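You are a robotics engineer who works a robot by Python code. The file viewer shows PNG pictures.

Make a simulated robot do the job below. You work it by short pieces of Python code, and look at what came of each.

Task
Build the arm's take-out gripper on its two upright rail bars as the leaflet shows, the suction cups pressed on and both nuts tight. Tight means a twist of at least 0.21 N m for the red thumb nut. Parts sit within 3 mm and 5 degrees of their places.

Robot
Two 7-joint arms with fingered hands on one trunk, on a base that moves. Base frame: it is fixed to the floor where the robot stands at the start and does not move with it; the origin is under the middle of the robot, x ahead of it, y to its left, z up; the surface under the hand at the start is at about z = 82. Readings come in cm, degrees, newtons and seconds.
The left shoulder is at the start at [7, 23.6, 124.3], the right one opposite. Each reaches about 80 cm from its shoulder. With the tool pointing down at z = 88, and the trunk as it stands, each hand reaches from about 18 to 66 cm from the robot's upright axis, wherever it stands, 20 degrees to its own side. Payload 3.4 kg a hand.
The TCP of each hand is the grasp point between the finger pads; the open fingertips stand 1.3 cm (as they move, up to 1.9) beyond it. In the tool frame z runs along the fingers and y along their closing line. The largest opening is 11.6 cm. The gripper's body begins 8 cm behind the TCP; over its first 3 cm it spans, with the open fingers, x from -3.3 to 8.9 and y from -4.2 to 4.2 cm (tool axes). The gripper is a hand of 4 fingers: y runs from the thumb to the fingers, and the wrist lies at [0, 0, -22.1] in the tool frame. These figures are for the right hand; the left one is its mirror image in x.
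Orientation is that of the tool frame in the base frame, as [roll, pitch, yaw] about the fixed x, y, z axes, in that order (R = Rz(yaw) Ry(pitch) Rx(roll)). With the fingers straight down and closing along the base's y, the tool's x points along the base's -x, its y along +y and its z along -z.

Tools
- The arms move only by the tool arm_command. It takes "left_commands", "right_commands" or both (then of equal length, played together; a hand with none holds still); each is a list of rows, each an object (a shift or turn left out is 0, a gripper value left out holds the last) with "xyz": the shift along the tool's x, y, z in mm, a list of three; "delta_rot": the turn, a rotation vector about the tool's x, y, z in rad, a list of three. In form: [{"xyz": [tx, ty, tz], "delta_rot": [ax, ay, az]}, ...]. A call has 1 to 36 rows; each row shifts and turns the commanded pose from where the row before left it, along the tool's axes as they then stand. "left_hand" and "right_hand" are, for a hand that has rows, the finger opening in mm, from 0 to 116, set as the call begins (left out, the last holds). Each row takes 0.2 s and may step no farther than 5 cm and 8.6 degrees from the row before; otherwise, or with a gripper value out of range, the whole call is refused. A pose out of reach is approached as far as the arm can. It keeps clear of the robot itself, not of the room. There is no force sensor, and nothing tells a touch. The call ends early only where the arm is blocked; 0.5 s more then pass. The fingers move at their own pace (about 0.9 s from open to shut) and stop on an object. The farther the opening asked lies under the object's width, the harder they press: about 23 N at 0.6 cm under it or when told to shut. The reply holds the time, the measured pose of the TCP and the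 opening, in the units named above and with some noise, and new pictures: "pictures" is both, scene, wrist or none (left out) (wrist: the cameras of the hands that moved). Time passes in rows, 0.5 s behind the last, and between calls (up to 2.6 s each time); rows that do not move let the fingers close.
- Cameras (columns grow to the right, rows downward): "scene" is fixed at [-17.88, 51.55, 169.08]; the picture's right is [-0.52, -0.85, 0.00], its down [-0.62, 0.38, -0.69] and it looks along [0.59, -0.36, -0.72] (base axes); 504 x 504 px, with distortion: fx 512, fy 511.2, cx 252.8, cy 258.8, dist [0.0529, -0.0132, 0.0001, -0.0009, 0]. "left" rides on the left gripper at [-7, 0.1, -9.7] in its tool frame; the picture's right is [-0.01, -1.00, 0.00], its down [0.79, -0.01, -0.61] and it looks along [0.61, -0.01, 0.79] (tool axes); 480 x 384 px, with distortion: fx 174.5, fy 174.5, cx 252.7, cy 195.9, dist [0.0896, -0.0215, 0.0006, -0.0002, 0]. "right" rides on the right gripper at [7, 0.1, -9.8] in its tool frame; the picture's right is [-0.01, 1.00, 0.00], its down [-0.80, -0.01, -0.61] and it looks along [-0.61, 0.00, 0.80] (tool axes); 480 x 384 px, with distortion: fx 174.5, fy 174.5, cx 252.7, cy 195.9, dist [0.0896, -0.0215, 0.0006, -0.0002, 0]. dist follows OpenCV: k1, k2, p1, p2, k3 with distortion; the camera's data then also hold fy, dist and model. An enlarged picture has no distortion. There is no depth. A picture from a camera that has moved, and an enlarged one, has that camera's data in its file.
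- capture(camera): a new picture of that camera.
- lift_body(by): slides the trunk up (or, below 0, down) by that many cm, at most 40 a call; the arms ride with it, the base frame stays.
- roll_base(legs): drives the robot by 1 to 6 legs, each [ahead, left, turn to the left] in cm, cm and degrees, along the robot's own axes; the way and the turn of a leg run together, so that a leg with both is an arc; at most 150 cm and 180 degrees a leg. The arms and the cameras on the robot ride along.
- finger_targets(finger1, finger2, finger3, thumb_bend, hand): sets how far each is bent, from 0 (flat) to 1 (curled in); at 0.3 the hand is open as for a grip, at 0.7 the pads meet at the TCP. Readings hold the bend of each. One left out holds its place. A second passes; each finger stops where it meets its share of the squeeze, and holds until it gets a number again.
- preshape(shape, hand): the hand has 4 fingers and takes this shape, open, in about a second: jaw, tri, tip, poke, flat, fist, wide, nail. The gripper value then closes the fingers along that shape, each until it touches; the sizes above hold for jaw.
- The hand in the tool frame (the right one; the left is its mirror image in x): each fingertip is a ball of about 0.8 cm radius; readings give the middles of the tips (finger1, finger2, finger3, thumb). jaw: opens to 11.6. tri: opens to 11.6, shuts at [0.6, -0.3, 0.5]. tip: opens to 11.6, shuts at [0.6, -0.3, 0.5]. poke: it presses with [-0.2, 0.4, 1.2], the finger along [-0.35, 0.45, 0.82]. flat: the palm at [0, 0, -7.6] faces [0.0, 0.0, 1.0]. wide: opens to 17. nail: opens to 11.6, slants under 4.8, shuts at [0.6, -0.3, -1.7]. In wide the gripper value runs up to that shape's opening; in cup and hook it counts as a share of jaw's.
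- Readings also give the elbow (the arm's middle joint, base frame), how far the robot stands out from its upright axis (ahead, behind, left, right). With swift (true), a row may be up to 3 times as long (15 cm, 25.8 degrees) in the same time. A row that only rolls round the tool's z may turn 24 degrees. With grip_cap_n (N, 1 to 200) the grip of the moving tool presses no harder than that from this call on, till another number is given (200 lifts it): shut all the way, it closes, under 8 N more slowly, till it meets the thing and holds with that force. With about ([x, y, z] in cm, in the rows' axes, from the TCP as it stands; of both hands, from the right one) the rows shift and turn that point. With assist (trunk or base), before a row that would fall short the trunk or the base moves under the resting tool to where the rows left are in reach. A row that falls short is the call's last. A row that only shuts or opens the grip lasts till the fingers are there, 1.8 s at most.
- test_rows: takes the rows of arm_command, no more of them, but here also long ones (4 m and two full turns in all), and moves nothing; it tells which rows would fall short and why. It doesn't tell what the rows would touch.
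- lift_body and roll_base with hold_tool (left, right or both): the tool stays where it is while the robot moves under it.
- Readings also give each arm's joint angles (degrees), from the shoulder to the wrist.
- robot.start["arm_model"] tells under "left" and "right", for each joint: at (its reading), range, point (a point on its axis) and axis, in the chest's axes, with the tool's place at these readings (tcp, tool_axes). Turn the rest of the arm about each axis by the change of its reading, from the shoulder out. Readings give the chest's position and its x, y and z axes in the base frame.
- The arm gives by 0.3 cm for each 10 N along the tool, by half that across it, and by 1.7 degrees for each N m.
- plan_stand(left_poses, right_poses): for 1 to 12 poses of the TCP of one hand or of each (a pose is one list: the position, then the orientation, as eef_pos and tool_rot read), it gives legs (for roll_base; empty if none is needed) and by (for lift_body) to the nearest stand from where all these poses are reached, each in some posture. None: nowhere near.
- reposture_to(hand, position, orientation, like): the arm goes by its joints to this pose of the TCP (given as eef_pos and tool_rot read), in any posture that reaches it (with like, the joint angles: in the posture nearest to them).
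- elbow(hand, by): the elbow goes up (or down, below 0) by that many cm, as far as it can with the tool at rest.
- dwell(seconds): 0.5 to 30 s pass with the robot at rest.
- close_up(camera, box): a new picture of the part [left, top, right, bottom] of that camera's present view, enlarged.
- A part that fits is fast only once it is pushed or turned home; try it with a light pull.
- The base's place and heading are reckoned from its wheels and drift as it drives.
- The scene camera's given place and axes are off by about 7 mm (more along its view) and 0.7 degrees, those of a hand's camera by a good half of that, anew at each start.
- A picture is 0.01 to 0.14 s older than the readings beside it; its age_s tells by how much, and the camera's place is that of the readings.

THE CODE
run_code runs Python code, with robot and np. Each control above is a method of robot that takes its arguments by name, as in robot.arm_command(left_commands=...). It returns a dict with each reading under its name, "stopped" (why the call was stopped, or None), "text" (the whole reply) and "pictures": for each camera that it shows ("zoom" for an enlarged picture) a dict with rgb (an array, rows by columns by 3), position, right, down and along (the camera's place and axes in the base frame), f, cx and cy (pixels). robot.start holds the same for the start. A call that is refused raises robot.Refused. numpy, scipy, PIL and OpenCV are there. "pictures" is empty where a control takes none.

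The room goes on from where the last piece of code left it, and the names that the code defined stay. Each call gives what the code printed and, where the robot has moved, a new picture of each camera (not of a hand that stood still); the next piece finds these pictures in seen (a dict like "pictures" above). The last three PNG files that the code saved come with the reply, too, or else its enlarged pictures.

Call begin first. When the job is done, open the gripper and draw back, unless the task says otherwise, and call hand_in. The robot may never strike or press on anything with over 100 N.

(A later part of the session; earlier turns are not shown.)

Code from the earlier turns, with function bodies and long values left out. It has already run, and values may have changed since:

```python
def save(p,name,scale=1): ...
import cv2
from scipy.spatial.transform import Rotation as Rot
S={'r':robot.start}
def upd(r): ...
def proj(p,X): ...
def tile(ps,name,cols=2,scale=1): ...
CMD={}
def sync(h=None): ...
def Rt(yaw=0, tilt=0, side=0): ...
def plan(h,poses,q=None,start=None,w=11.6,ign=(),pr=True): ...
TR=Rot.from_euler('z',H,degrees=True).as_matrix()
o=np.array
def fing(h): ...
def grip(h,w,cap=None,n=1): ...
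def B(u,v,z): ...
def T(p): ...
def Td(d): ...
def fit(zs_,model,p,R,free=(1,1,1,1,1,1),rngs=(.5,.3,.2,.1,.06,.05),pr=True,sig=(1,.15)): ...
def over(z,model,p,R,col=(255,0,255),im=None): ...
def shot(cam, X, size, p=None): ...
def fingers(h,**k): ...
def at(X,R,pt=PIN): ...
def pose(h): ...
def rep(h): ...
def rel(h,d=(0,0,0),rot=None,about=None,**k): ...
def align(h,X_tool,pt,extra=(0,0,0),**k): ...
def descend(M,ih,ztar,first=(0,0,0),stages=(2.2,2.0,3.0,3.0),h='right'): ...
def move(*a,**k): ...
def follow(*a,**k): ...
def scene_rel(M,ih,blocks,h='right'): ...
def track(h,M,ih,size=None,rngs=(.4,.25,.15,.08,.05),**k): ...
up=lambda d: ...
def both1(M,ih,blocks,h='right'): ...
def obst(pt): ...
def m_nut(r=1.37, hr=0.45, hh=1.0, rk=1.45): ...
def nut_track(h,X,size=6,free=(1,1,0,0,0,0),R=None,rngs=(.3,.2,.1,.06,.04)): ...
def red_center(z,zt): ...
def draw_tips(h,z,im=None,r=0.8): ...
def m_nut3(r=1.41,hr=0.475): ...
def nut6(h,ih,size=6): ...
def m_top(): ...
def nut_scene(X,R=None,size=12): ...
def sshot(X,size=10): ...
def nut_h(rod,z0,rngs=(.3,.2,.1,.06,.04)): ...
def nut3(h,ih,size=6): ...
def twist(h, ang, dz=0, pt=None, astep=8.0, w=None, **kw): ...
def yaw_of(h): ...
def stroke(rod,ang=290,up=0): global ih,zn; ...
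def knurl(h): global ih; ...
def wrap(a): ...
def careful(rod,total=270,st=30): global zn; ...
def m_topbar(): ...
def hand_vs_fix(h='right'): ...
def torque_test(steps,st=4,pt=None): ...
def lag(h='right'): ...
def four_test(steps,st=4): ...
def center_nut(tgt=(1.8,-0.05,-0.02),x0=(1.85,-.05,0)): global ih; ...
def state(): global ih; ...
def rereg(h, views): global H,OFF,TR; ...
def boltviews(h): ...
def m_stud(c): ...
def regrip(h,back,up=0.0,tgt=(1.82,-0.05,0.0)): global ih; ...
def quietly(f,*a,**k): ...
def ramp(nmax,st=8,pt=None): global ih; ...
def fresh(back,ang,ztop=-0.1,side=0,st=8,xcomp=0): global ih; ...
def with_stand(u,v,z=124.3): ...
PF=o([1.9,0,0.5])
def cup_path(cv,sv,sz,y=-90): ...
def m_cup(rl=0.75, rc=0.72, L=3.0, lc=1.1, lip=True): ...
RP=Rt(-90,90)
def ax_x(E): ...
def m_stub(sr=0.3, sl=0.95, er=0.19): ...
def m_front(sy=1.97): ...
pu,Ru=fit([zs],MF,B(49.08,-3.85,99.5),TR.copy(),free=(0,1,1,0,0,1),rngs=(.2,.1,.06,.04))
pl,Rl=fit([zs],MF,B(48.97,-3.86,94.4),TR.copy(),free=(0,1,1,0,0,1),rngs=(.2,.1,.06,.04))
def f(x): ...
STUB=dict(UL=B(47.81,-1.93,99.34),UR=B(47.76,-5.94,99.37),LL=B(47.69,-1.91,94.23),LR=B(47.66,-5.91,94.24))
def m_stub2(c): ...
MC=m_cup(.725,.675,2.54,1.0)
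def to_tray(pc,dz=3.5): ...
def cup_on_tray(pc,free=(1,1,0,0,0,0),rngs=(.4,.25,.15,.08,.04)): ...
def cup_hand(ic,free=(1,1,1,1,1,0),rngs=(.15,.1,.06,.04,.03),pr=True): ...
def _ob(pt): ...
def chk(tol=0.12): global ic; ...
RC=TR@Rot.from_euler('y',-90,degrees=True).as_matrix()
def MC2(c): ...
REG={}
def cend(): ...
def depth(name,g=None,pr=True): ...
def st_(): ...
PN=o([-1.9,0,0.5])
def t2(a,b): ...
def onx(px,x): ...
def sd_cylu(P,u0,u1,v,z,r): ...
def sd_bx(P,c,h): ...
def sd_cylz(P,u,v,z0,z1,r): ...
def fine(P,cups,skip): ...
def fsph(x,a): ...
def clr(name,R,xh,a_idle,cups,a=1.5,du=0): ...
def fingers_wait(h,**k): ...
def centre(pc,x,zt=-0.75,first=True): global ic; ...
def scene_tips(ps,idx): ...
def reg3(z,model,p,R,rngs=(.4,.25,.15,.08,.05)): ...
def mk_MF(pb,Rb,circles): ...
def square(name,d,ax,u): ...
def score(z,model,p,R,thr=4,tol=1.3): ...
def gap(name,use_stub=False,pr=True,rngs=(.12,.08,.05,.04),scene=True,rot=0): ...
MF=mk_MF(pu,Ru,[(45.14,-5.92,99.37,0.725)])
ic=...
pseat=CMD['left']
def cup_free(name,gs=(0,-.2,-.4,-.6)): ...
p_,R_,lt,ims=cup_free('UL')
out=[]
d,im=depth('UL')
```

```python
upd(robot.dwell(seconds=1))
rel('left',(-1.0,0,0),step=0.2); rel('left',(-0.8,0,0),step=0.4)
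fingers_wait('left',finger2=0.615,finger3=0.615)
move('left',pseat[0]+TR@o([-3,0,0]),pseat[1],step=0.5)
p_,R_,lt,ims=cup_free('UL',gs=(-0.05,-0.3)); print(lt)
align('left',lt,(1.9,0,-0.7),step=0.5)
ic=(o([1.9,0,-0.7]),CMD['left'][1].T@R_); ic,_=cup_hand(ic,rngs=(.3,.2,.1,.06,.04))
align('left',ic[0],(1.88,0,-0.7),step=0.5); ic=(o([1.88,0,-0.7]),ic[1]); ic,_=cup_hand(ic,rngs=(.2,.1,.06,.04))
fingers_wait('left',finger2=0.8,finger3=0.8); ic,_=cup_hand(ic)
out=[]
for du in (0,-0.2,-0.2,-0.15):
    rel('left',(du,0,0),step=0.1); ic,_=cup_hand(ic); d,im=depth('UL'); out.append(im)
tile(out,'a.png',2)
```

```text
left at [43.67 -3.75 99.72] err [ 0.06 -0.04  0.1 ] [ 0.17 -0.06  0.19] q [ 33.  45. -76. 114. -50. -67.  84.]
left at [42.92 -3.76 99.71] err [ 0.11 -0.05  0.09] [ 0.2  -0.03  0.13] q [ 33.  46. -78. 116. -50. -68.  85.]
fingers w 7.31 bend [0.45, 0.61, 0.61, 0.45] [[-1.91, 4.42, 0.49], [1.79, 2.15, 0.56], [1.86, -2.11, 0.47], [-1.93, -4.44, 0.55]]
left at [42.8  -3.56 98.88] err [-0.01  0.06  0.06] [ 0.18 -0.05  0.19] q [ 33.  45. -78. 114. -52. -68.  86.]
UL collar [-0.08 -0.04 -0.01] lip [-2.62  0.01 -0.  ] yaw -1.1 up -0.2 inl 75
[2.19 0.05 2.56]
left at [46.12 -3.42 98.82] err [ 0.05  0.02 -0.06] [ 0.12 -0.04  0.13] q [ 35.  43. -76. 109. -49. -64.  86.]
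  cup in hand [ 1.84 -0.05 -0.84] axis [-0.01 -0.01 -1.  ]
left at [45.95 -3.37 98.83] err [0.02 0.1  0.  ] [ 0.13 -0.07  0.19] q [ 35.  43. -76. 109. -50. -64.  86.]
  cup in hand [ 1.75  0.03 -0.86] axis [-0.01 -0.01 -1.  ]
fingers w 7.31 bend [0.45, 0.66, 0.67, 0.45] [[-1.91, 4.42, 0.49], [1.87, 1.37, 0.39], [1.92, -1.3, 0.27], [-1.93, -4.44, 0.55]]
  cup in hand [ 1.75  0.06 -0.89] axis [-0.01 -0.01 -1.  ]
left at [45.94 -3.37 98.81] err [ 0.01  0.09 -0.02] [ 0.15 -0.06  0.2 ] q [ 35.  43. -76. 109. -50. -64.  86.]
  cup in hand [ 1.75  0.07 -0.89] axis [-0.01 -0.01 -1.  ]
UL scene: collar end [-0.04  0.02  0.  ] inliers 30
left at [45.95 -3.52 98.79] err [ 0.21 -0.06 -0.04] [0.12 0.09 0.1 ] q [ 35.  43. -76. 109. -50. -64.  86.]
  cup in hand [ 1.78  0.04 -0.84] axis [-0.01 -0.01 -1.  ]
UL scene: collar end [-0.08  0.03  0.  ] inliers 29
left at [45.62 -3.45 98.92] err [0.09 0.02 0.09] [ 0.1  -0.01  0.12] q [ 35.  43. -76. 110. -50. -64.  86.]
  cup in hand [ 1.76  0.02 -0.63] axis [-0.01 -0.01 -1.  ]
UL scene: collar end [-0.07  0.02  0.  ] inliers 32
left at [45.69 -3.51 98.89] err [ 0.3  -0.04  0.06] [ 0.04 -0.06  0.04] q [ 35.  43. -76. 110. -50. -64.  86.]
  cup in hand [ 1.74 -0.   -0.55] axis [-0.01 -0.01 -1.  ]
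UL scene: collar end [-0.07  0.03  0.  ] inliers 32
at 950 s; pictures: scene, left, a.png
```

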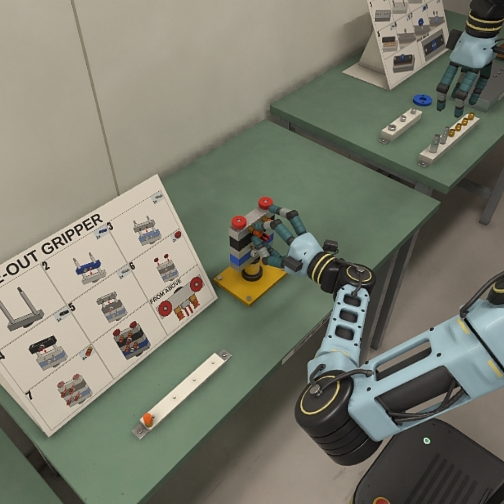

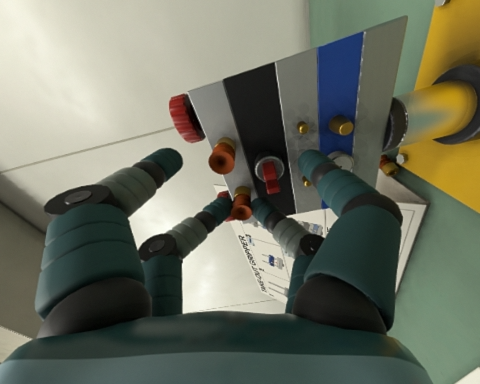

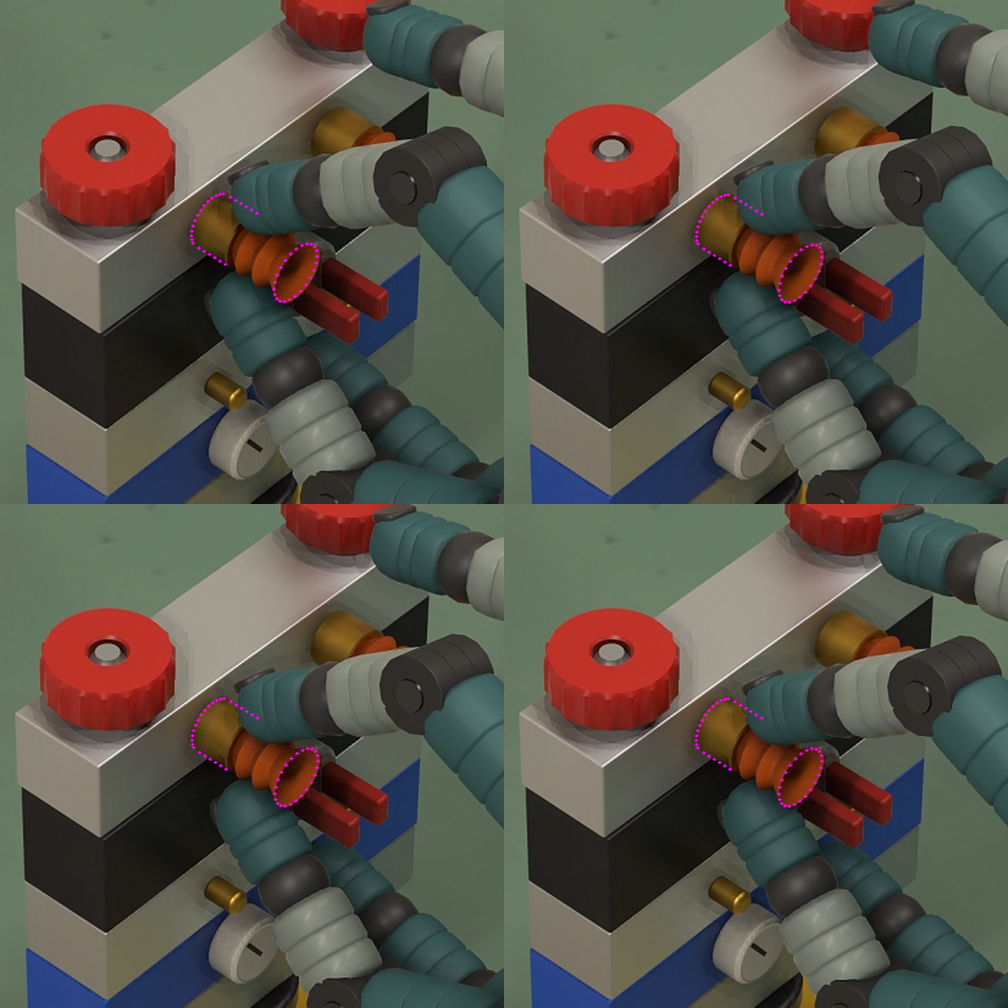

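```python
rel('left',(0.1,0,0),step=0.1)
fingers_wait('left',finger2=0.62,finger3=0.62)
rel('left',(-3,0,0),step=0.6); d,im=depth('UL'); rel('left',(-3,0,0),step=1.5)
for yaw in(-195,-187,-180,-172,-165): print(yaw,[(ai,clr('LL',Rt(yaw,90),-1.9,ai,['UR','UL'],a=1.6)[0]) for ai in (5,6,6.6)])
for yaw in(-165,-160,-155,-150,-145): print('LR',yaw,[(ai,clr('LR',Rt(yaw,90),-1.9,ai,['UR','UL','LL'],a=1.6)) for ai in (6.6,)])
pc4=B(38.55,35.1,85.65)
RLL=Rt(-178,90)
go=[at(B(38,-2,97),RP,PF),at(B(38,6,98),Rt(-90,70),PF),at(B(38,13,97.5),Rt(-90,35),PF),at(B(38.7,24,95),Rt(-90,3),PF),at(pc4+[0,0,6],Rt(-90,0),PN),at(pc4+[0,0,-1],Rt(-90,0),PN)]
back=[at(B(38.7,24,94),Rt(-90,0),PN),at(B(38.7,14,96),Rt(-90,10),PN),at(B(38.5,9,97),Rt(-100,35),PN),at(B(38.5,3,97),Rt(-125,70),PN),at(B(39,-2,96),Rt(-150,90),PN),at(B(39.5,-2,94.3),RLL,PN),at(B(46.3,-1.9,94.3),RLL,PN)]
plan('left',go+back)
```

```text
left at [45.65 -3.51 98.89] err [ 0.16 -0.04  0.06] [ 0.05 -0.06  0.04] q [ 35.  43. -76. 110. -50. -64.  86.]
fingers w 7.31 bend [0.45, 0.63, 0.63, 0.45] [[-1.91, 4.42, 0.49], [1.83, 1.8, 0.4], [1.91, -2.0, 0.41], [-1.93, -4.44, 0.55]]
left at [42.88 -3.44 98.91] err [0.39 0.02 0.08] [ 0.18  0.02 -0.  ] q [ 33.  46. -78. 115. -52. -68.  86.]
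UL scene: collar end [-0.08  0.02  0.  ] inliers 32
left at [39.68 -3.48 99.04] err [ 0.2  -0.02  0.21] [0.19 0.13 0.03] q [ 30.  48. -79. 120. -54. -71.  85.]
-195 [(5, (0.26, 'gauge')), (6, (0.26, 'gauge')), (6.6, (0.26, 'gauge'))]
-187 [(5, (0.45, 'gauge')), (6, (0.45, 'gauge')), (6.6, (0.45, 'gauge'))]
-180 [(5, (0.13, 'UR')), (6, (0.56, 'stack')), (6.6, (0.56, 'stack'))]
-172 [(5, (-0.74, 'UR')), (6, (-0.04, 'UR')), (6.6, (0.45, 'UR'))]
-165 [(5, (-1.37, 'UR')), (6, (-0.74, 'UR')), (6.6, (-0.2, 'UR'))]
LR -165 [(6.6, [(0.06, 'LL'), (0.59, 'stack')])]
LR -160 [(6.6, [(0.21, 'LL'), (0.58, 'fitting')])]
LR -155 [(6.6, [(0.39, 'LL'), (0.46, 'fitting')])]
LR -150 [(6.6, [(0.33, 'fitting'), (0.59, 'LL')])]
LR -145 [(6.6, [(0.21, 'fitting'), (0.59, 'gauge')])]
[37.5 -3.9 97. ] err 0.00 (np.float64(5.6), 'front') [ 25.  45. -79. 117. -61. -74. 102.] elbow [  6.  24. 106.]
[37.53  4.1  98.17] err 0.00 (np.float64(5.4), 'front') [ 30.  67. -72. 134. -26. -65.  94.] elbow [  4.  30. 114.]
[37.71 11.1  97.91] err 0.00 (np.float64(6.0), 'fixture') [ 47.  77. -62. 129.  45. -63.  58.] elbow [  3.  32. 120.]
[38.67 22.1  95.5 ] err 0.00 (np.float64(10.0), 'leaflet') [ 56.  66. -59.  91.  76. -87.  21.] elbow [  8.  30. 119.]
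[38.55 37.   92.15] err 0.00 (np.float64(8.3), 'leaflet') [ 58.  64. -59.  58.  78. -84.  -9.] elbow [  9.  30. 118.]
[38.55 37.   85.15] err 0.00 (np.float64(1.6), 'table') [ 53.  57. -61.  48.  78. -75. -13.] elbow [ 11.  28. 116.]
[38.7 25.9 94.5] err 0.00 (np.float64(4.7), 'table') [ 57.  65. -59.  82.  77. -88.  13.] elbow [  9.  30. 118.]
[38.61 15.9  96.49] err 0.00 (np.float64(10.1), 'leaflet') [ 55.  66. -59. 104.  71. -83.  34.] elbow [  8.  30. 118.]
[38.48 10.87 97.6 ] err 0.00 (np.float64(6.3), 'fixture') [ 46.  75. -61. 127.  44. -64.  48.] elbow [  4.  32. 119.]
[38.4   4.56 98.2 ] err 0.00 (np.float64(3.4), 'front') [ 32.  68. -73. 133. -25. -64.  59.] elbow [  4.  31. 114.]
[38.5  -1.05 97.65] err 0.00 (np.float64(3.9), 'front') [ 31.  51. -84. 119. -58. -74.  47.] elbow [  7.  26. 108.]
[39.   -1.93 96.2 ] err 0.00 (np.float64(4.3), 'front') [ 34.  48. -88. 115. -57. -76.  21.] elbow [  8.  25. 108.]
[45.8  -1.83 96.2 ] err 0.00 (np.float64(0.5), 'fixture') [ 39.  43. -85. 104. -52. -68.  23.] elbow [ 10.  23. 108.]
at 954 s; pictures: scene, left, 3409_zoom.png
```

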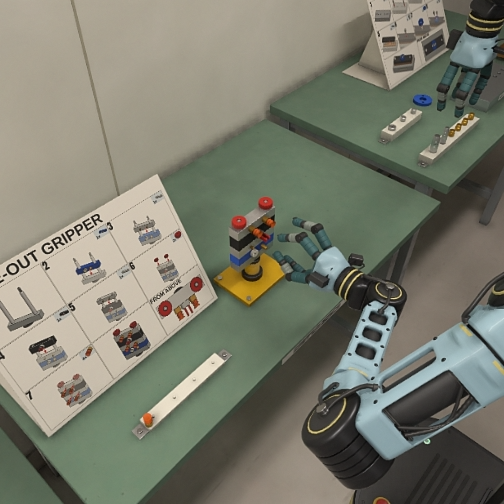

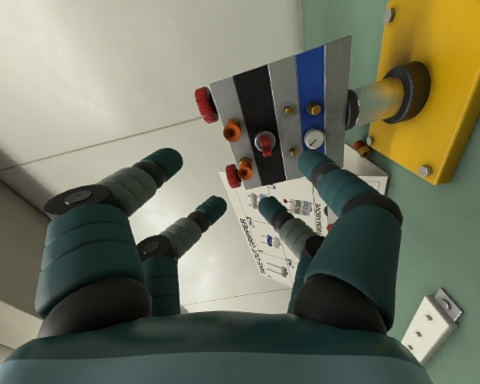

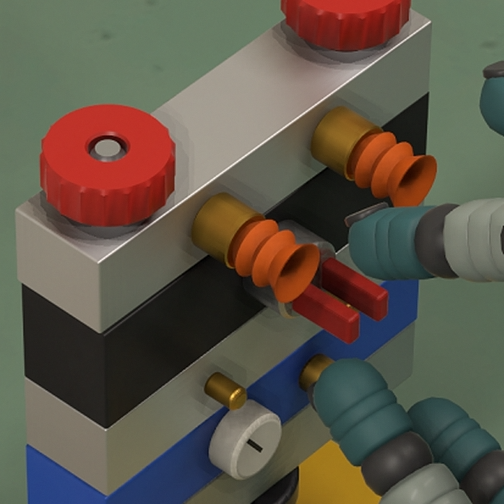

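```python
sync('left'); follow('left',go[:4])
upd(robot.preshape(shape='jaw',hand='left')); grip('left',28,cap=5,n=2)
fingers_wait('left',finger1=0.605,thumb_bend=0.605,finger2=0.24,finger3=0.24)
follow('left',[go[4],at(pc4+[0,0,3.5],Rt(-90,0),PN)])
pc4,im=centre(pc4,-1.9)
im2=scene_tips(B(37.9,35.4,86.35),(0,3))
save(draw_tips('left',shot('left',pc4-[0,0,1],7)),'b.png',2); save(im2,'a.png',2)
```

```text
left at [38.54 21.97 95.71] err [-0.13 -0.13  0.21] [-0.4  -0.02  0.09] q [ 56.  67. -59.  92.  76. -87.  22.]
jaw w 2.73 bend [0.61, 0.61, 0.61, 0.61] [[-1.85, 2.06, 0.37], [1.94, 2.23, 0.39], [1.85, -2.07, 0.45], [-1.99, -2.22, 0.48]]
fingers w 2.97 bend [0.6, 0.39, 0.28, 0.6] [[-1.86, 2.1, 0.5], [2.0, 5.37, 0.41], [1.83, -6.78, 0.36], [-1.97, -2.23, 0.54]]
left at [38.33 37.23 89.59] err [-0.22  0.23 -0.06] [-0.25  0.1  -0.08] q [ 54.  62. -57.  56.  77. -81. -10.]
fit [38.49 35.22 85.9 ] rpy [0. 0. 0.] med res 0.003 inl 0.98 60
  in hand [-2.    0.17  3.7 ]
left at [38.6  36.98 87.12] err [-0.12  0.08 -0.34] [-0.13  0.09  0.06] q [ 55.  60. -62.  53.  79. -77. -10.]
fit [38.56 35.09 85.76] rpy [0. 0. 0.] med res 0.004 inl 0.95 59
  in hand [-1.89 -0.04  1.36]
left at [38.58 36.96 85.16] err [-0.1   0.05 -0.18] [-0.16  0.09 -0.08] q [ 54.  58. -63.  49.  79. -75. -12.]
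fit [38.55 35.04 85.77] rpy [0. 0. 0.] med res 0.003 inl 0.98 60
  in hand [-1.92 -0.03 -0.61]
left at [38.48 37.03 84.98] err [-0.18  0.13 -0.26] [-0.16 -0.03 -0.03] q [ 54.  58. -63.  50.  79. -75. -12.]
fit [38.45 35.14 85.62] rpy [0. 0. 0.] med res 0.003 inl 1.00 59
  in hand [-1.89 -0.03 -0.63]
fit [37.95 35.48 86.35] rpy [0. 0. 0.] med res 0.004 inl 0.89 36
at 974 s; pictures: scene, left, b.png, a.png
```

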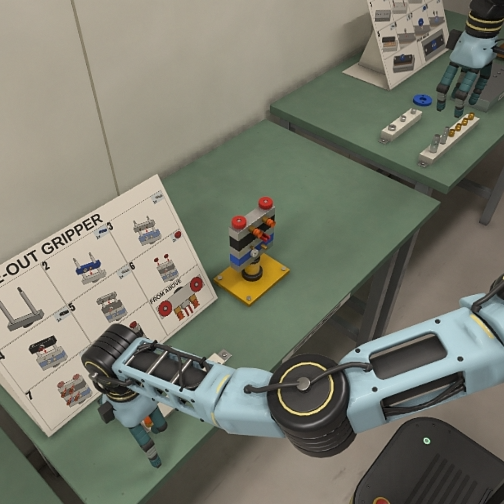

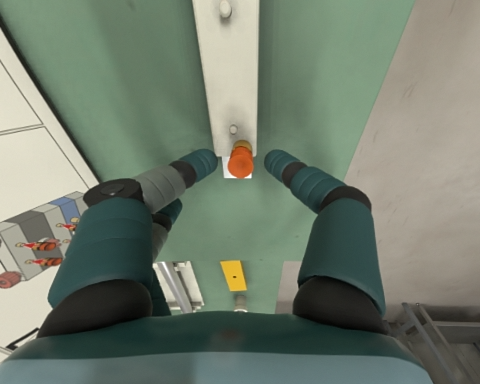

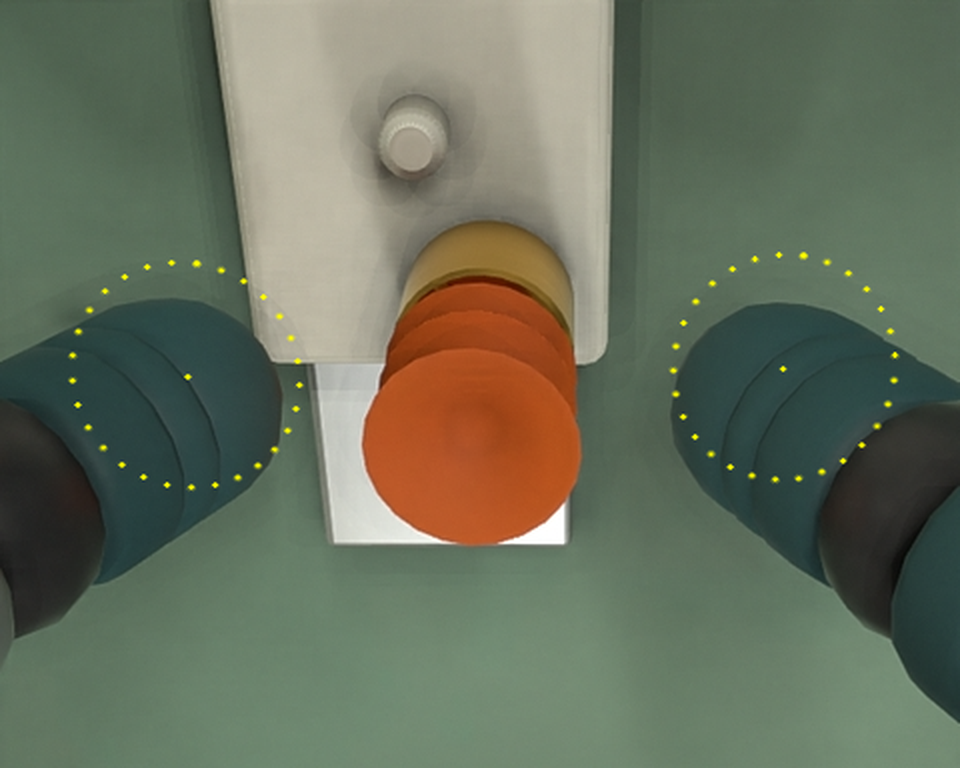

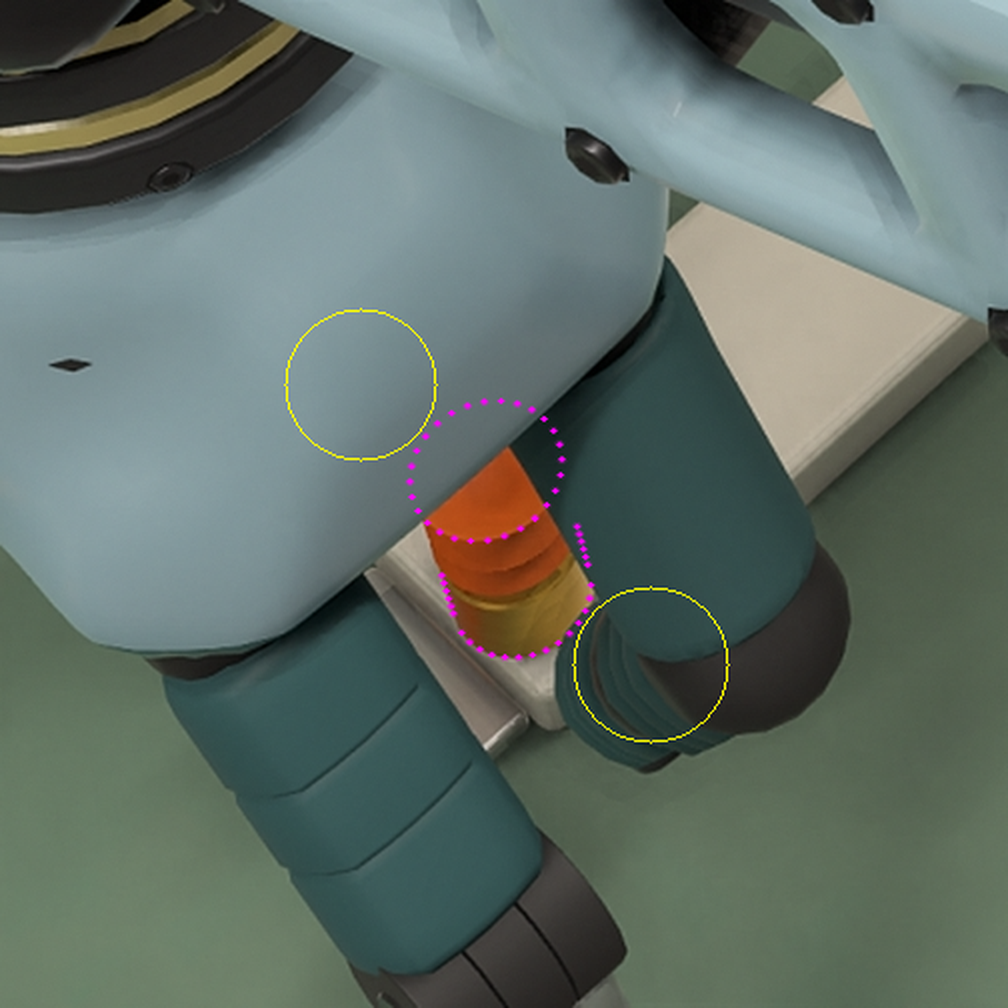

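```python
pc4,im=centre(pc4,-1.68,first=False)
zs_=sshot(B(37.95,35.48,85.55),7.5); im2=over(zs_,MC,B(37.95,35.48,86.35),TR)
t=o(S['r']['left_fingertips'][3]); t[0]=ic[0][0]; t[2]=0.45
X=B(37.95,35.48,86.35)+CMD['left'][1]@(t-ic[0]); q=proj(zs_,X)[0]; cv2.circle(im2,(int(q[0]),int(q[1])),int(0.76*zs_['f']/((X-zs_['position'])@zs_['along'])),(255,255,0),1)
z=shot('left',pc4-[0,0,1],7); im=over(z,MC,pc4,TR); ph,Rh=pose('left')
for dz in (0.45,):
    c=pc4+Rh@o([0,0,dz-ic[0][2]]); q=proj(z,[c+Rh@o([0,3,0]),c-Rh@o([0,3,0])]); cv2.line(im,tuple(int(a) for a in q[0]),tuple(int(a) for a in q[1]),(255,255,0),1)
save(im,'b.png',2); save(im2,'a.png',2); fing('left')
```

```text
fit [38.45 35.14 85.63] rpy [0. 0. 0.] med res 0.003 inl 0.98 60
  in hand [-1.89 -0.03 -0.64]
left at [38.67 36.99 85.04] err [ 0.03  0.24 -0.12] [-0.12  0.02 -0.  ] q [ 54.  58. -63.  50.  79. -75. -12.]
fit [38.68 35.19 85.74] rpy [0. 0. 0.] med res 0.003 inl 0.98 60
  in hand [-1.81  0.   -0.7 ]
left at [38.6  36.85 85.  ] err [-0.04  0.19 -0.13] [-0.2   0.07 -0.06] q [ 54.  58. -63.  50.  79. -75. -11.]
fit [38.56 35.19 85.71] rpy [0. 0. 0.] med res 0.003 inl 0.98 60
  in hand [-1.66 -0.04 -0.71]
fingers w 2.97 bend [0.6, 0.39, 0.28, 0.6] [[-1.86, 2.1, 0.5], [2.0, 5.37, 0.41], [1.83, -6.78, 0.36], [-1.97, -2.23, 0.54]]
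at 975 s; pictures: scene, b.png, a.png
```

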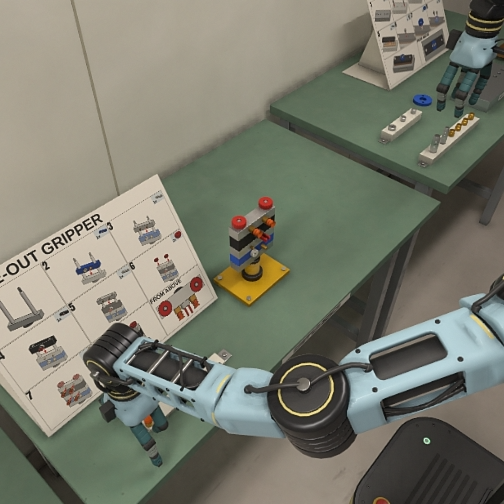

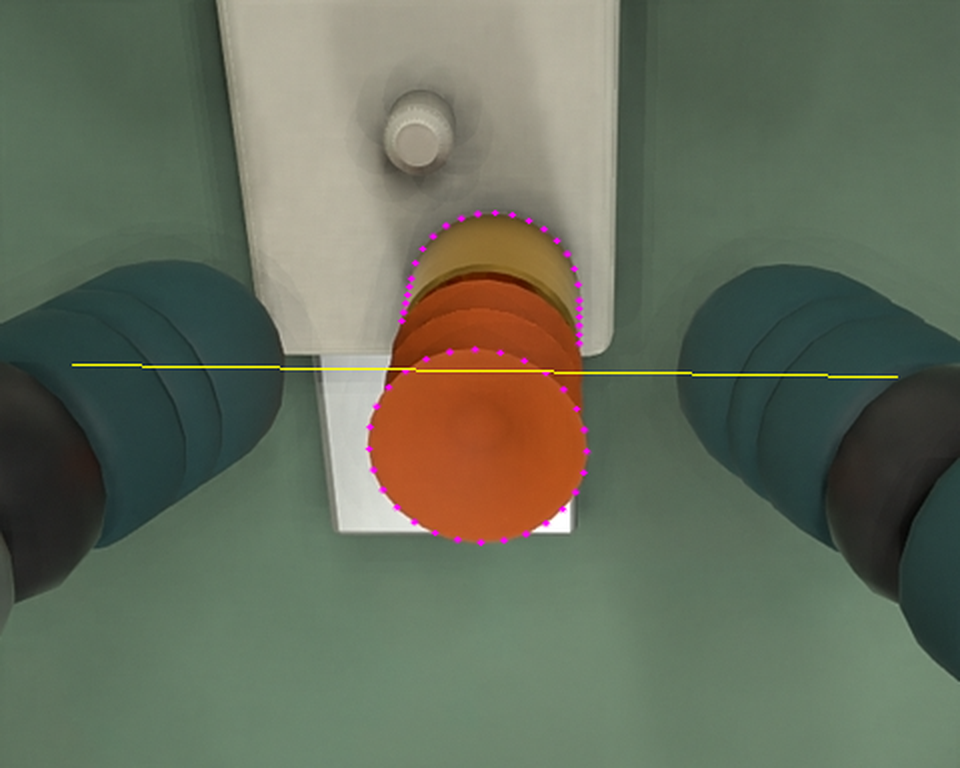

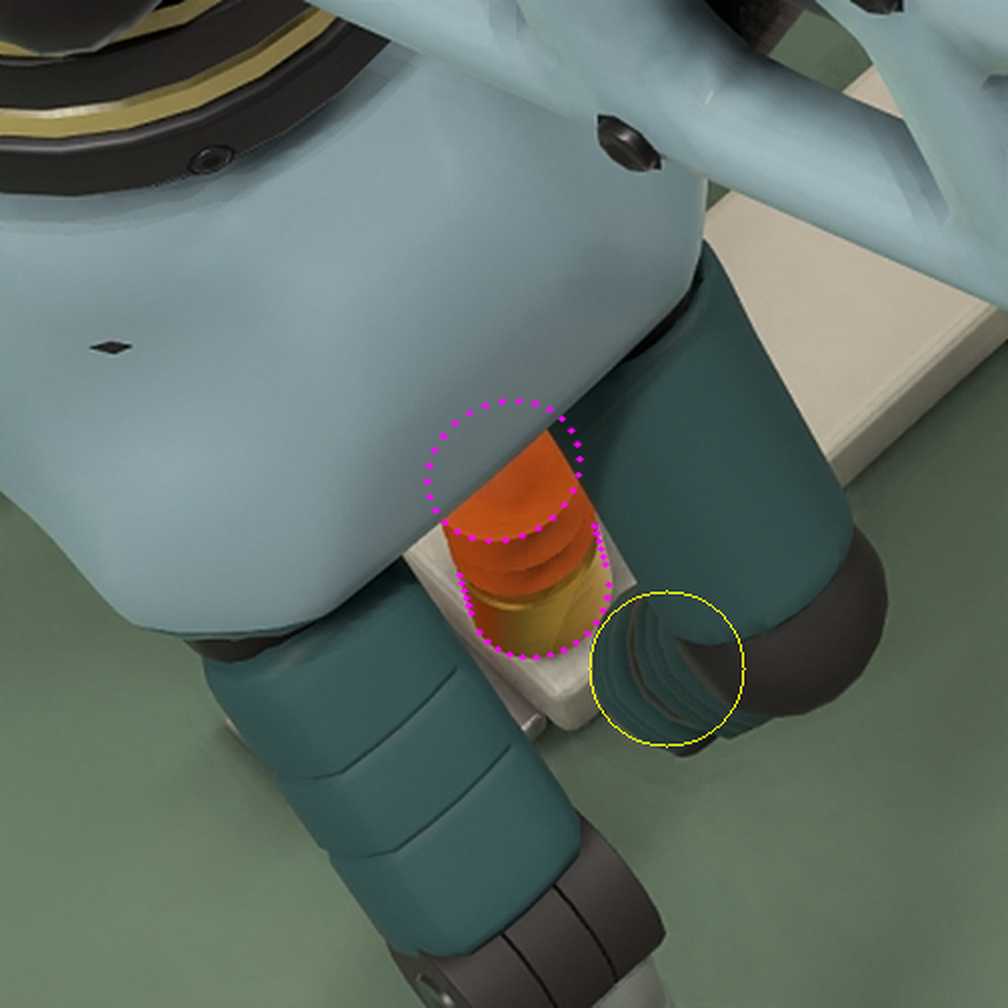

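```python
fingers_wait('left',finger2=0.24,finger3=0.24)
if max(S['r']['left_bend'][1:3])>0.26: fingers_wait('left',finger2=0.24,finger3=0.24)
fingers_wait('left',finger1=0.635,thumb_bend=0.635)
fingers_wait('left',finger1=0.8,thumb_bend=0.8)
ic,im0=cup_hand(ic)
rel('left',(0,0,0.3),step=0.25); chk()
upd(robot.dwell(seconds=5)); im=chk(); fing('left')
tile([im0,im],'a.png',2)
```

```text
fingers w 2.97 bend [0.6, 0.25, 0.28, 0.6] [[-1.86, 2.1, 0.5], [1.87, 7.2, 0.24], [1.83, -6.78, 0.36], [-1.97, -2.23, 0.54]]
fingers w 2.97 bend [0.6, 0.25, 0.28, 0.6] [[-1.86, 2.1, 0.5], [1.87, 7.2, 0.24], [1.83, -6.78, 0.36], [-1.97, -2.23, 0.54]]
fingers w 2.16 bend [0.63, 0.25, 0.28, 0.63] [[-1.89, 1.9, 0.43], [1.87, 7.2, 0.24], [1.83, -6.78, 0.36], [-1.89, -1.73, 0.48]]
fingers w 1.15 bend [0.64, 0.25, 0.28, 0.66] [[-1.87, 1.71, 0.32], [1.87, 7.2, 0.24], [1.83, -6.78, 0.36], [-1.9, -1.01, 0.19]]
  cup in hand [-1.89 -0.12 -1.06] axis [-0.1  -0.08 -0.99]
left at [38.5  36.7  85.25] err [-0.14  0.04 -0.17] [-0.23  0.01 -0.09] q [ 53.  59. -62.  51.  79. -75. -11.]
  cup in hand [-2.22 -0.1  -1.62] axis [-0.14 -0.06 -0.99]
Traceback (most recent call last):
  File "code151", line 7, in <module>
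    rel('left',(0,0,0.3),step=0.25); chk()
                                     ~~~^^
  File "code126", line 6, in chk
    save(im,'a.png',2); raise RuntimeError('cup moved in hand')
                        ^^^^^^^^^^^^^^^^^^^^^^^^^^^^^^^^^^^^^^^
RuntimeError: cup moved in hand
at 986 s; pictures: scene, left, a.png
```

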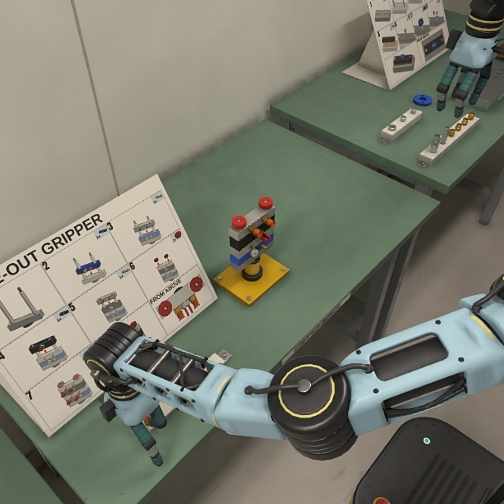

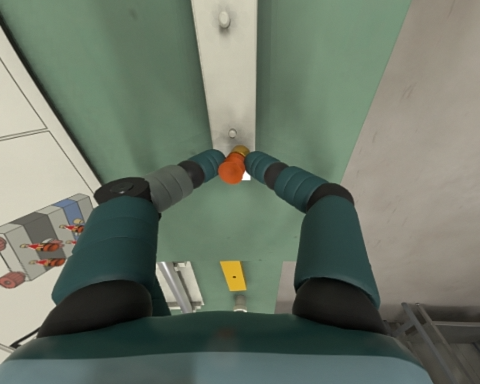

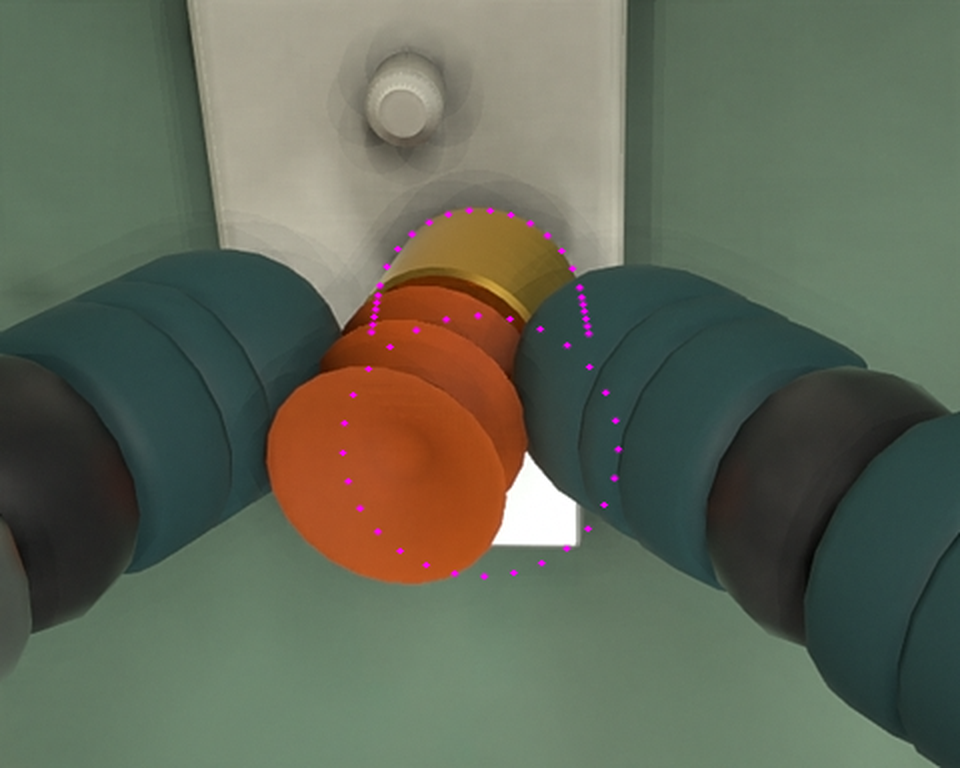

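```python
rel('left',(0,0,-0.25),step=0.15)
fingers_wait('left',finger1=0.62,thumb_bend=0.62)
ic,pc4,im=cup_on_tray(pc4,free=(1,1,1,0,0,0))
save(im,'a.png',2)
```

```text
left at [38.51 36.78 85.03] err [-0.14  0.12 -0.14] [-0.23  0.02 -0.08] q [ 53.  59. -62.  51.  79. -75. -11.]
fingers w 2.32 bend [0.62, 0.25, 0.28, 0.62] [[-1.88, 1.86, 0.45], [1.87, 7.2, 0.24], [1.83, -6.78, 0.36], [-1.92, -1.97, 0.4]]
fit [38.68 35.16 85.71] rpy [0. 0. 0.] med res 0.003 inl 1.00 60
  in hand [-1.61  0.2  -0.69]
at 988 s; pictures: scene, left, a.png
```

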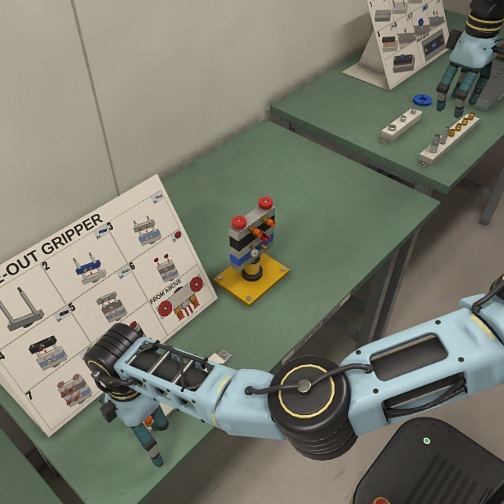

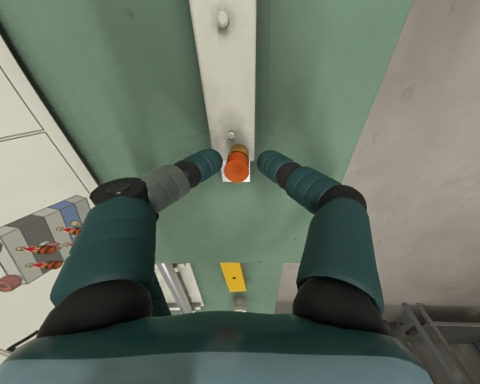

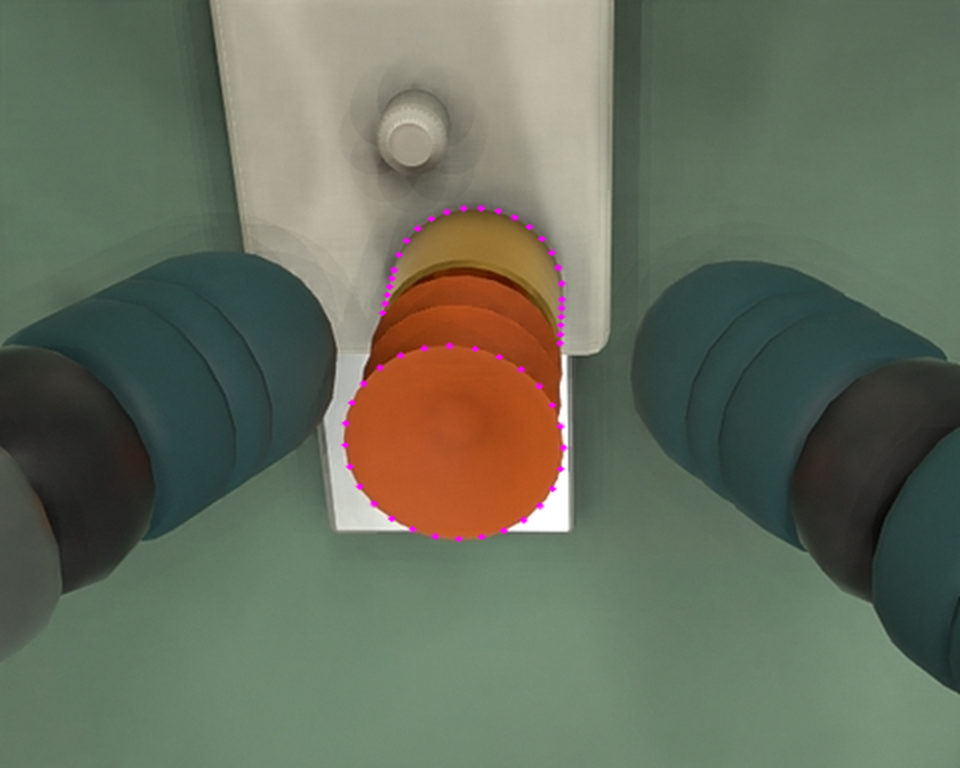

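```python
pc4,im=centre(pc4,-1.68,first=False)
out=[]
for b in (0.635,0.645,0.655,0.665,0.68):
    quietly(fingers,'left',finger1=b,thumb_bend=b); upd(robot.dwell(seconds=0.5)); fing('left'); ic,im=cup_hand(ic); out.append(im)
    if abs(ic[1][1,2])>0.06: break
tile(out[-4:],'a.png',2)
```

```text
fit [38.68 35.16 85.71] rpy [0. 0. 0.] med res 0.003 inl 1.00 60
  in hand [-1.61  0.2  -0.69]
left at [38.63 36.75 85.  ] err [-0.16  0.04 -0.13] [-0.2   0.   -0.03] q [ 54.  58. -62.  50.  79. -75. -11.]
fit [38.69 35.11 85.69] rpy [0. 0. 0.] med res 0.003 inl 1.00 60
  in hand [-1.64  0.07 -0.69]
left at [38.64 36.75 85.  ] err [-0.2   0.02 -0.09] [-0.18 -0.01 -0.02] q [ 54.  58. -62.  50.  79. -75. -11.]
fit [38.66 35.13 85.7 ] rpy [0. 0. 0.] med res 0.004 inl 1.00 60
  in hand [-1.63  0.02 -0.69]
fingers w 2.17 bend [0.63, 0.25, 0.28, 0.62] [[-1.93, 1.8, 0.55], [1.87, 7.2, 0.24], [1.83, -6.78, 0.36], [-1.87, -1.86, 0.42]]
  cup in hand [-1.64  0.01 -0.71] axis [-0.01  0.   -1.  ]
fingers w 1.79 bend [0.64, 0.25, 0.28, 0.63] [[-1.92, 1.61, 0.42], [1.87, 7.2, 0.24], [1.83, -6.78, 0.36], [-1.86, -1.63, 0.42]]
  cup in hand [-1.63  0.01 -0.71] axis [-0.01  0.   -1.  ]
fingers w 1.64 bend [0.65, 0.25, 0.28, 0.64] [[-1.92, 1.61, 0.42], [1.87, 7.2, 0.24], [1.83, -6.78, 0.36], [-1.86, -1.63, 0.42]]
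  cup in hand [-1.63  0.01 -0.71] axis [-0.01  0.   -1.  ]
fingers w 1.35 bend [0.67, 0.25, 0.28, 0.64] [[-1.95, 1.34, 0.41], [1.87, 7.2, 0.24], [1.83, -6.78, 0.36], [-1.86, -1.63, 0.42]]
  cup in hand [-1.62 -0.11 -0.79] axis [-0.    0.01 -1.  ]
fingers w 1.28 bend [0.66, 0.25, 0.28, 0.66] [[-1.97, 1.21, 0.59], [1.87, 7.2, 0.24], [1.83, -6.78, 0.36], [-1.88, -1.35, 0.52]]
  cup in hand [-1.62 -0.03 -0.7 ] axis [-0.01  0.03 -1.  ]
at 997 s; pictures: scene, left, a.png
```

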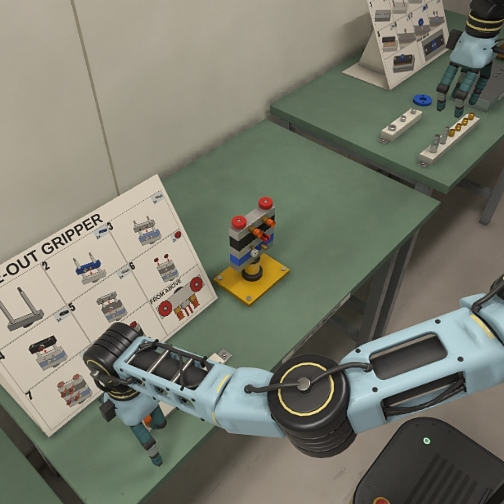

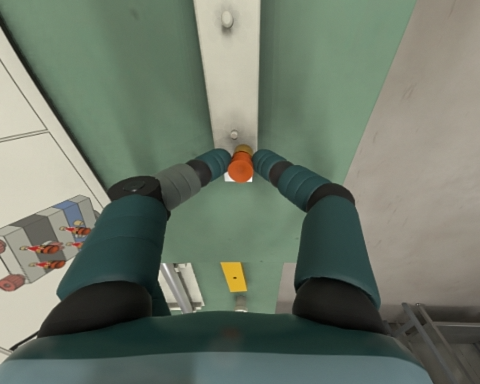

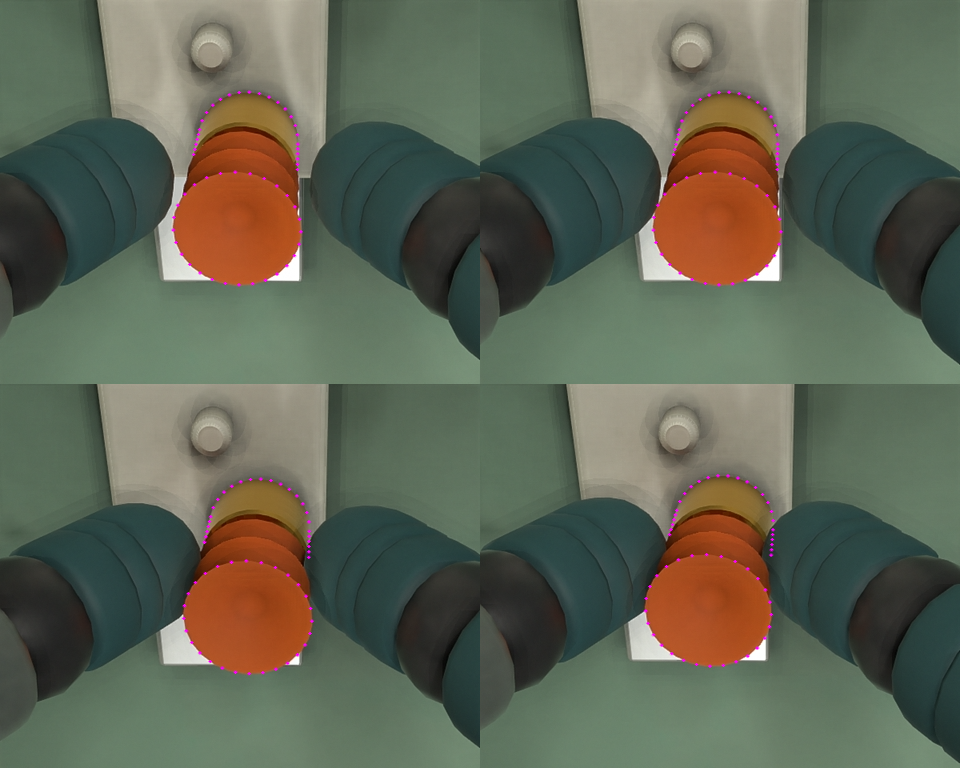

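```python
rel('left',(0,0,0.3),step=0.25); chk()
upd(robot.dwell(seconds=6)); chk(); fing('left')
rel('left',(0,0,1.2),step=0.3); chk()
upd(robot.dwell(seconds=3)); chk()
rel('left',(0,0,3),step=0.8); chk()
RLL=Rt(-183,90)
for P_ in back[:5]+[at(B(39.5,-2,94.3),RLL,PN)]:
    follow('left',[P_],step=1.2,astep=3); im=chk()
fing('left')
```

```text
left at [38.69 36.64 85.25] err [-0.14 -0.1  -0.14] [-0.2   0.04 -0.  ] q [ 54.  58. -62.  50.  79. -75. -11.]
  cup in hand [-1.61  0.01 -0.66] axis [-0.01  0.05 -1.  ]
  cup in hand [-1.61  0.01 -0.65] axis [-0.01  0.05 -1.  ]
fingers w 1.29 bend [0.66, 0.25, 0.28, 0.66] [[-1.97, 1.21, 0.59], [1.87, 7.2, 0.24], [1.83, -6.78, 0.36], [-1.88, -1.35, 0.52]]
left at [38.77 36.91 86.45] err [-0.06  0.17 -0.14] [-0.12 -0.11 -0.08] q [ 54.  59. -62.  52.  79. -76. -11.]
  cup in hand [-1.62  0.01 -0.66] axis [-0.01  0.05 -1.  ]
  cup in hand [-1.62  0.01 -0.66] axis [-0.01  0.05 -1.  ]
left at [38.68 36.7  89.32] err [-0.16 -0.04 -0.27] [-0.19 -0.04  0.01] q [ 56.  62. -61.  57.  78. -80.  -9.]
  cup in hand [-1.61  0.01 -0.65] axis [-0.01  0.05 -1.  ]
left at [38.7  26.16 94.34] err [-0.    0.26 -0.16] [-0.19  0.02  0.03] q [ 56.  66. -59.  82.  77. -88.  13.]
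  cup in hand [-1.61  0.02 -0.65] axis [-0.01  0.05 -1.  ]
left at [38.44 15.95 96.35] err [-0.17  0.05 -0.14] [-0.34 -0.05  0.12] q [ 56.  68. -61. 105.  72. -82.  35.]
  cup in hand [-1.61  0.02 -0.66] axis [-0.01  0.05 -1.  ]
left at [38.6  10.89 97.51] err [ 0.12  0.02 -0.09] [-0.34  0.03  0.25] q [ 48.  75. -63. 127.  45. -64.  48.]
  cup in hand [-1.6   0.02 -0.65] axis [-0.    0.05 -1.  ]
left at [38.32  4.66 98.14] err [-0.08  0.11 -0.05] [-0.03 -0.01 -0.09] q [ 36.  68. -77. 133. -24. -64.  61.]
  cup in hand [-1.57  0.01 -0.62] axis [ 0.    0.04 -1.  ]
left at [38.6  -0.98 97.49] err [ 0.1   0.07 -0.15] [-0.33 -0.01 -0.02] q [ 32.  51. -86. 119. -57. -75.  47.]
  cup in hand [-1.58  0.01 -0.64] axis [ 0.01  0.04 -1.  ]
left at [39.19 -2.04 96.27] err [0.19 0.06 0.07] [-0.29  0.2  -0.  ] q [ 36.  48. -90. 116. -56. -77.  16.]
  cup in hand [-1.58  0.01 -0.65] axis [ 0.01  0.04 -1.  ]
fingers w 1.25 bend [0.66, 0.25, 0.28, 0.66] [[-1.97, 1.21, 0.59], [1.87, 7.2, 0.24], [1.83, -6.78, 0.36], [-1.88, -1.35, 0.52]]
at 1026 s; pictures: scene, left, 3594_zoom.png, 3600_zoom.png, 3606_zoom.png
```

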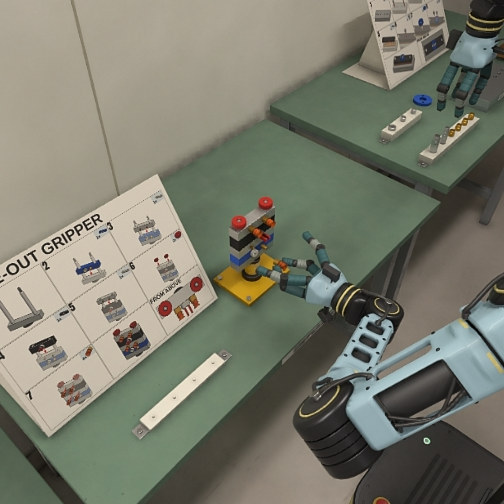

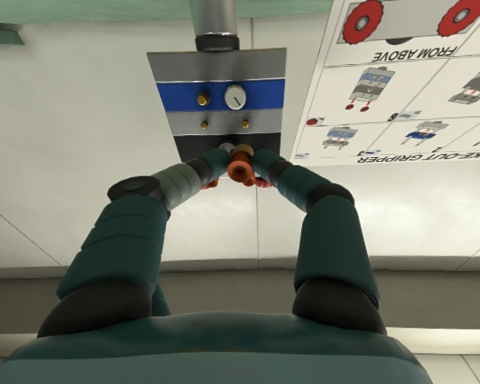

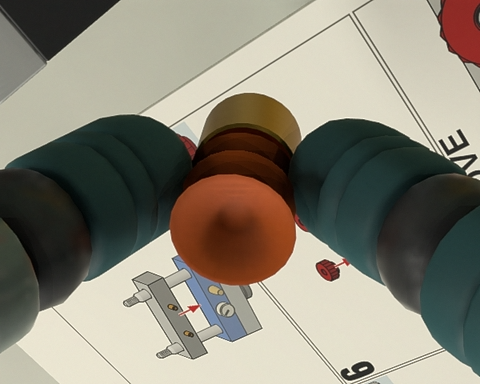

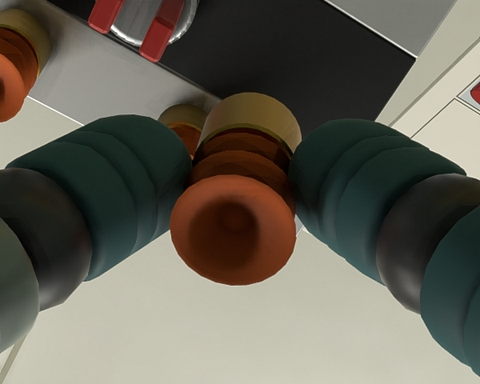

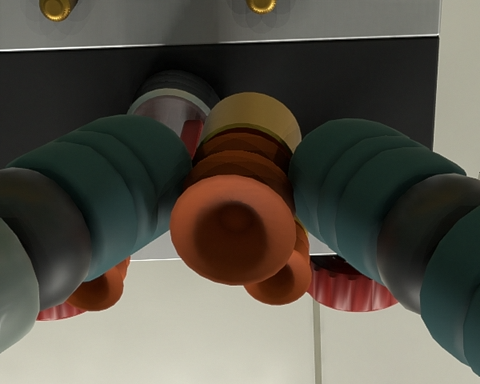

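```python
def Rsq(R):
    a=R@ic[1][:,2]; b=TR@o([-1,0.007,0]); rv=np.cross(a,b); return Rot.from_rotvec(rv).as_matrix()@R
Rq=Rsq(RLL)
X=STUB['LL']+TR@o([-3.6-2.54+0.1,0.2,0])
follow('left',[(X-Rq@ic[0],Rq)],step=1,astep=2); chk()
MF=mk_MF(pl,Rl,[(46.88,-2.7,92.09,0.87),(46.27,-5.43,92.1,0.36)])
d,ax,p_,R_,ims=gap('LL',use_stub=True)
save(ims[0],'a.png',2); save(ims[1],'b.png',2)
```

```text
left at [42.5  -1.77 96.04] err [0.22 0.05 0.23] [-0.03  0.07  0.13] q [ 40.  48. -90. 110. -56. -70.  20.]
  cup in hand [-1.58  0.01 -0.66] axis [ 0.01  0.04 -1.  ]
LL collar end [-3.41  0.17 -0.15] inl 31 yaw -0.3 up -0.1 | hand only [-3.55  0.2  -0.22] reg [-0.26 -0.04 -0.44]
at 1027 s; pictures: scene, left, a.png, b.png
```

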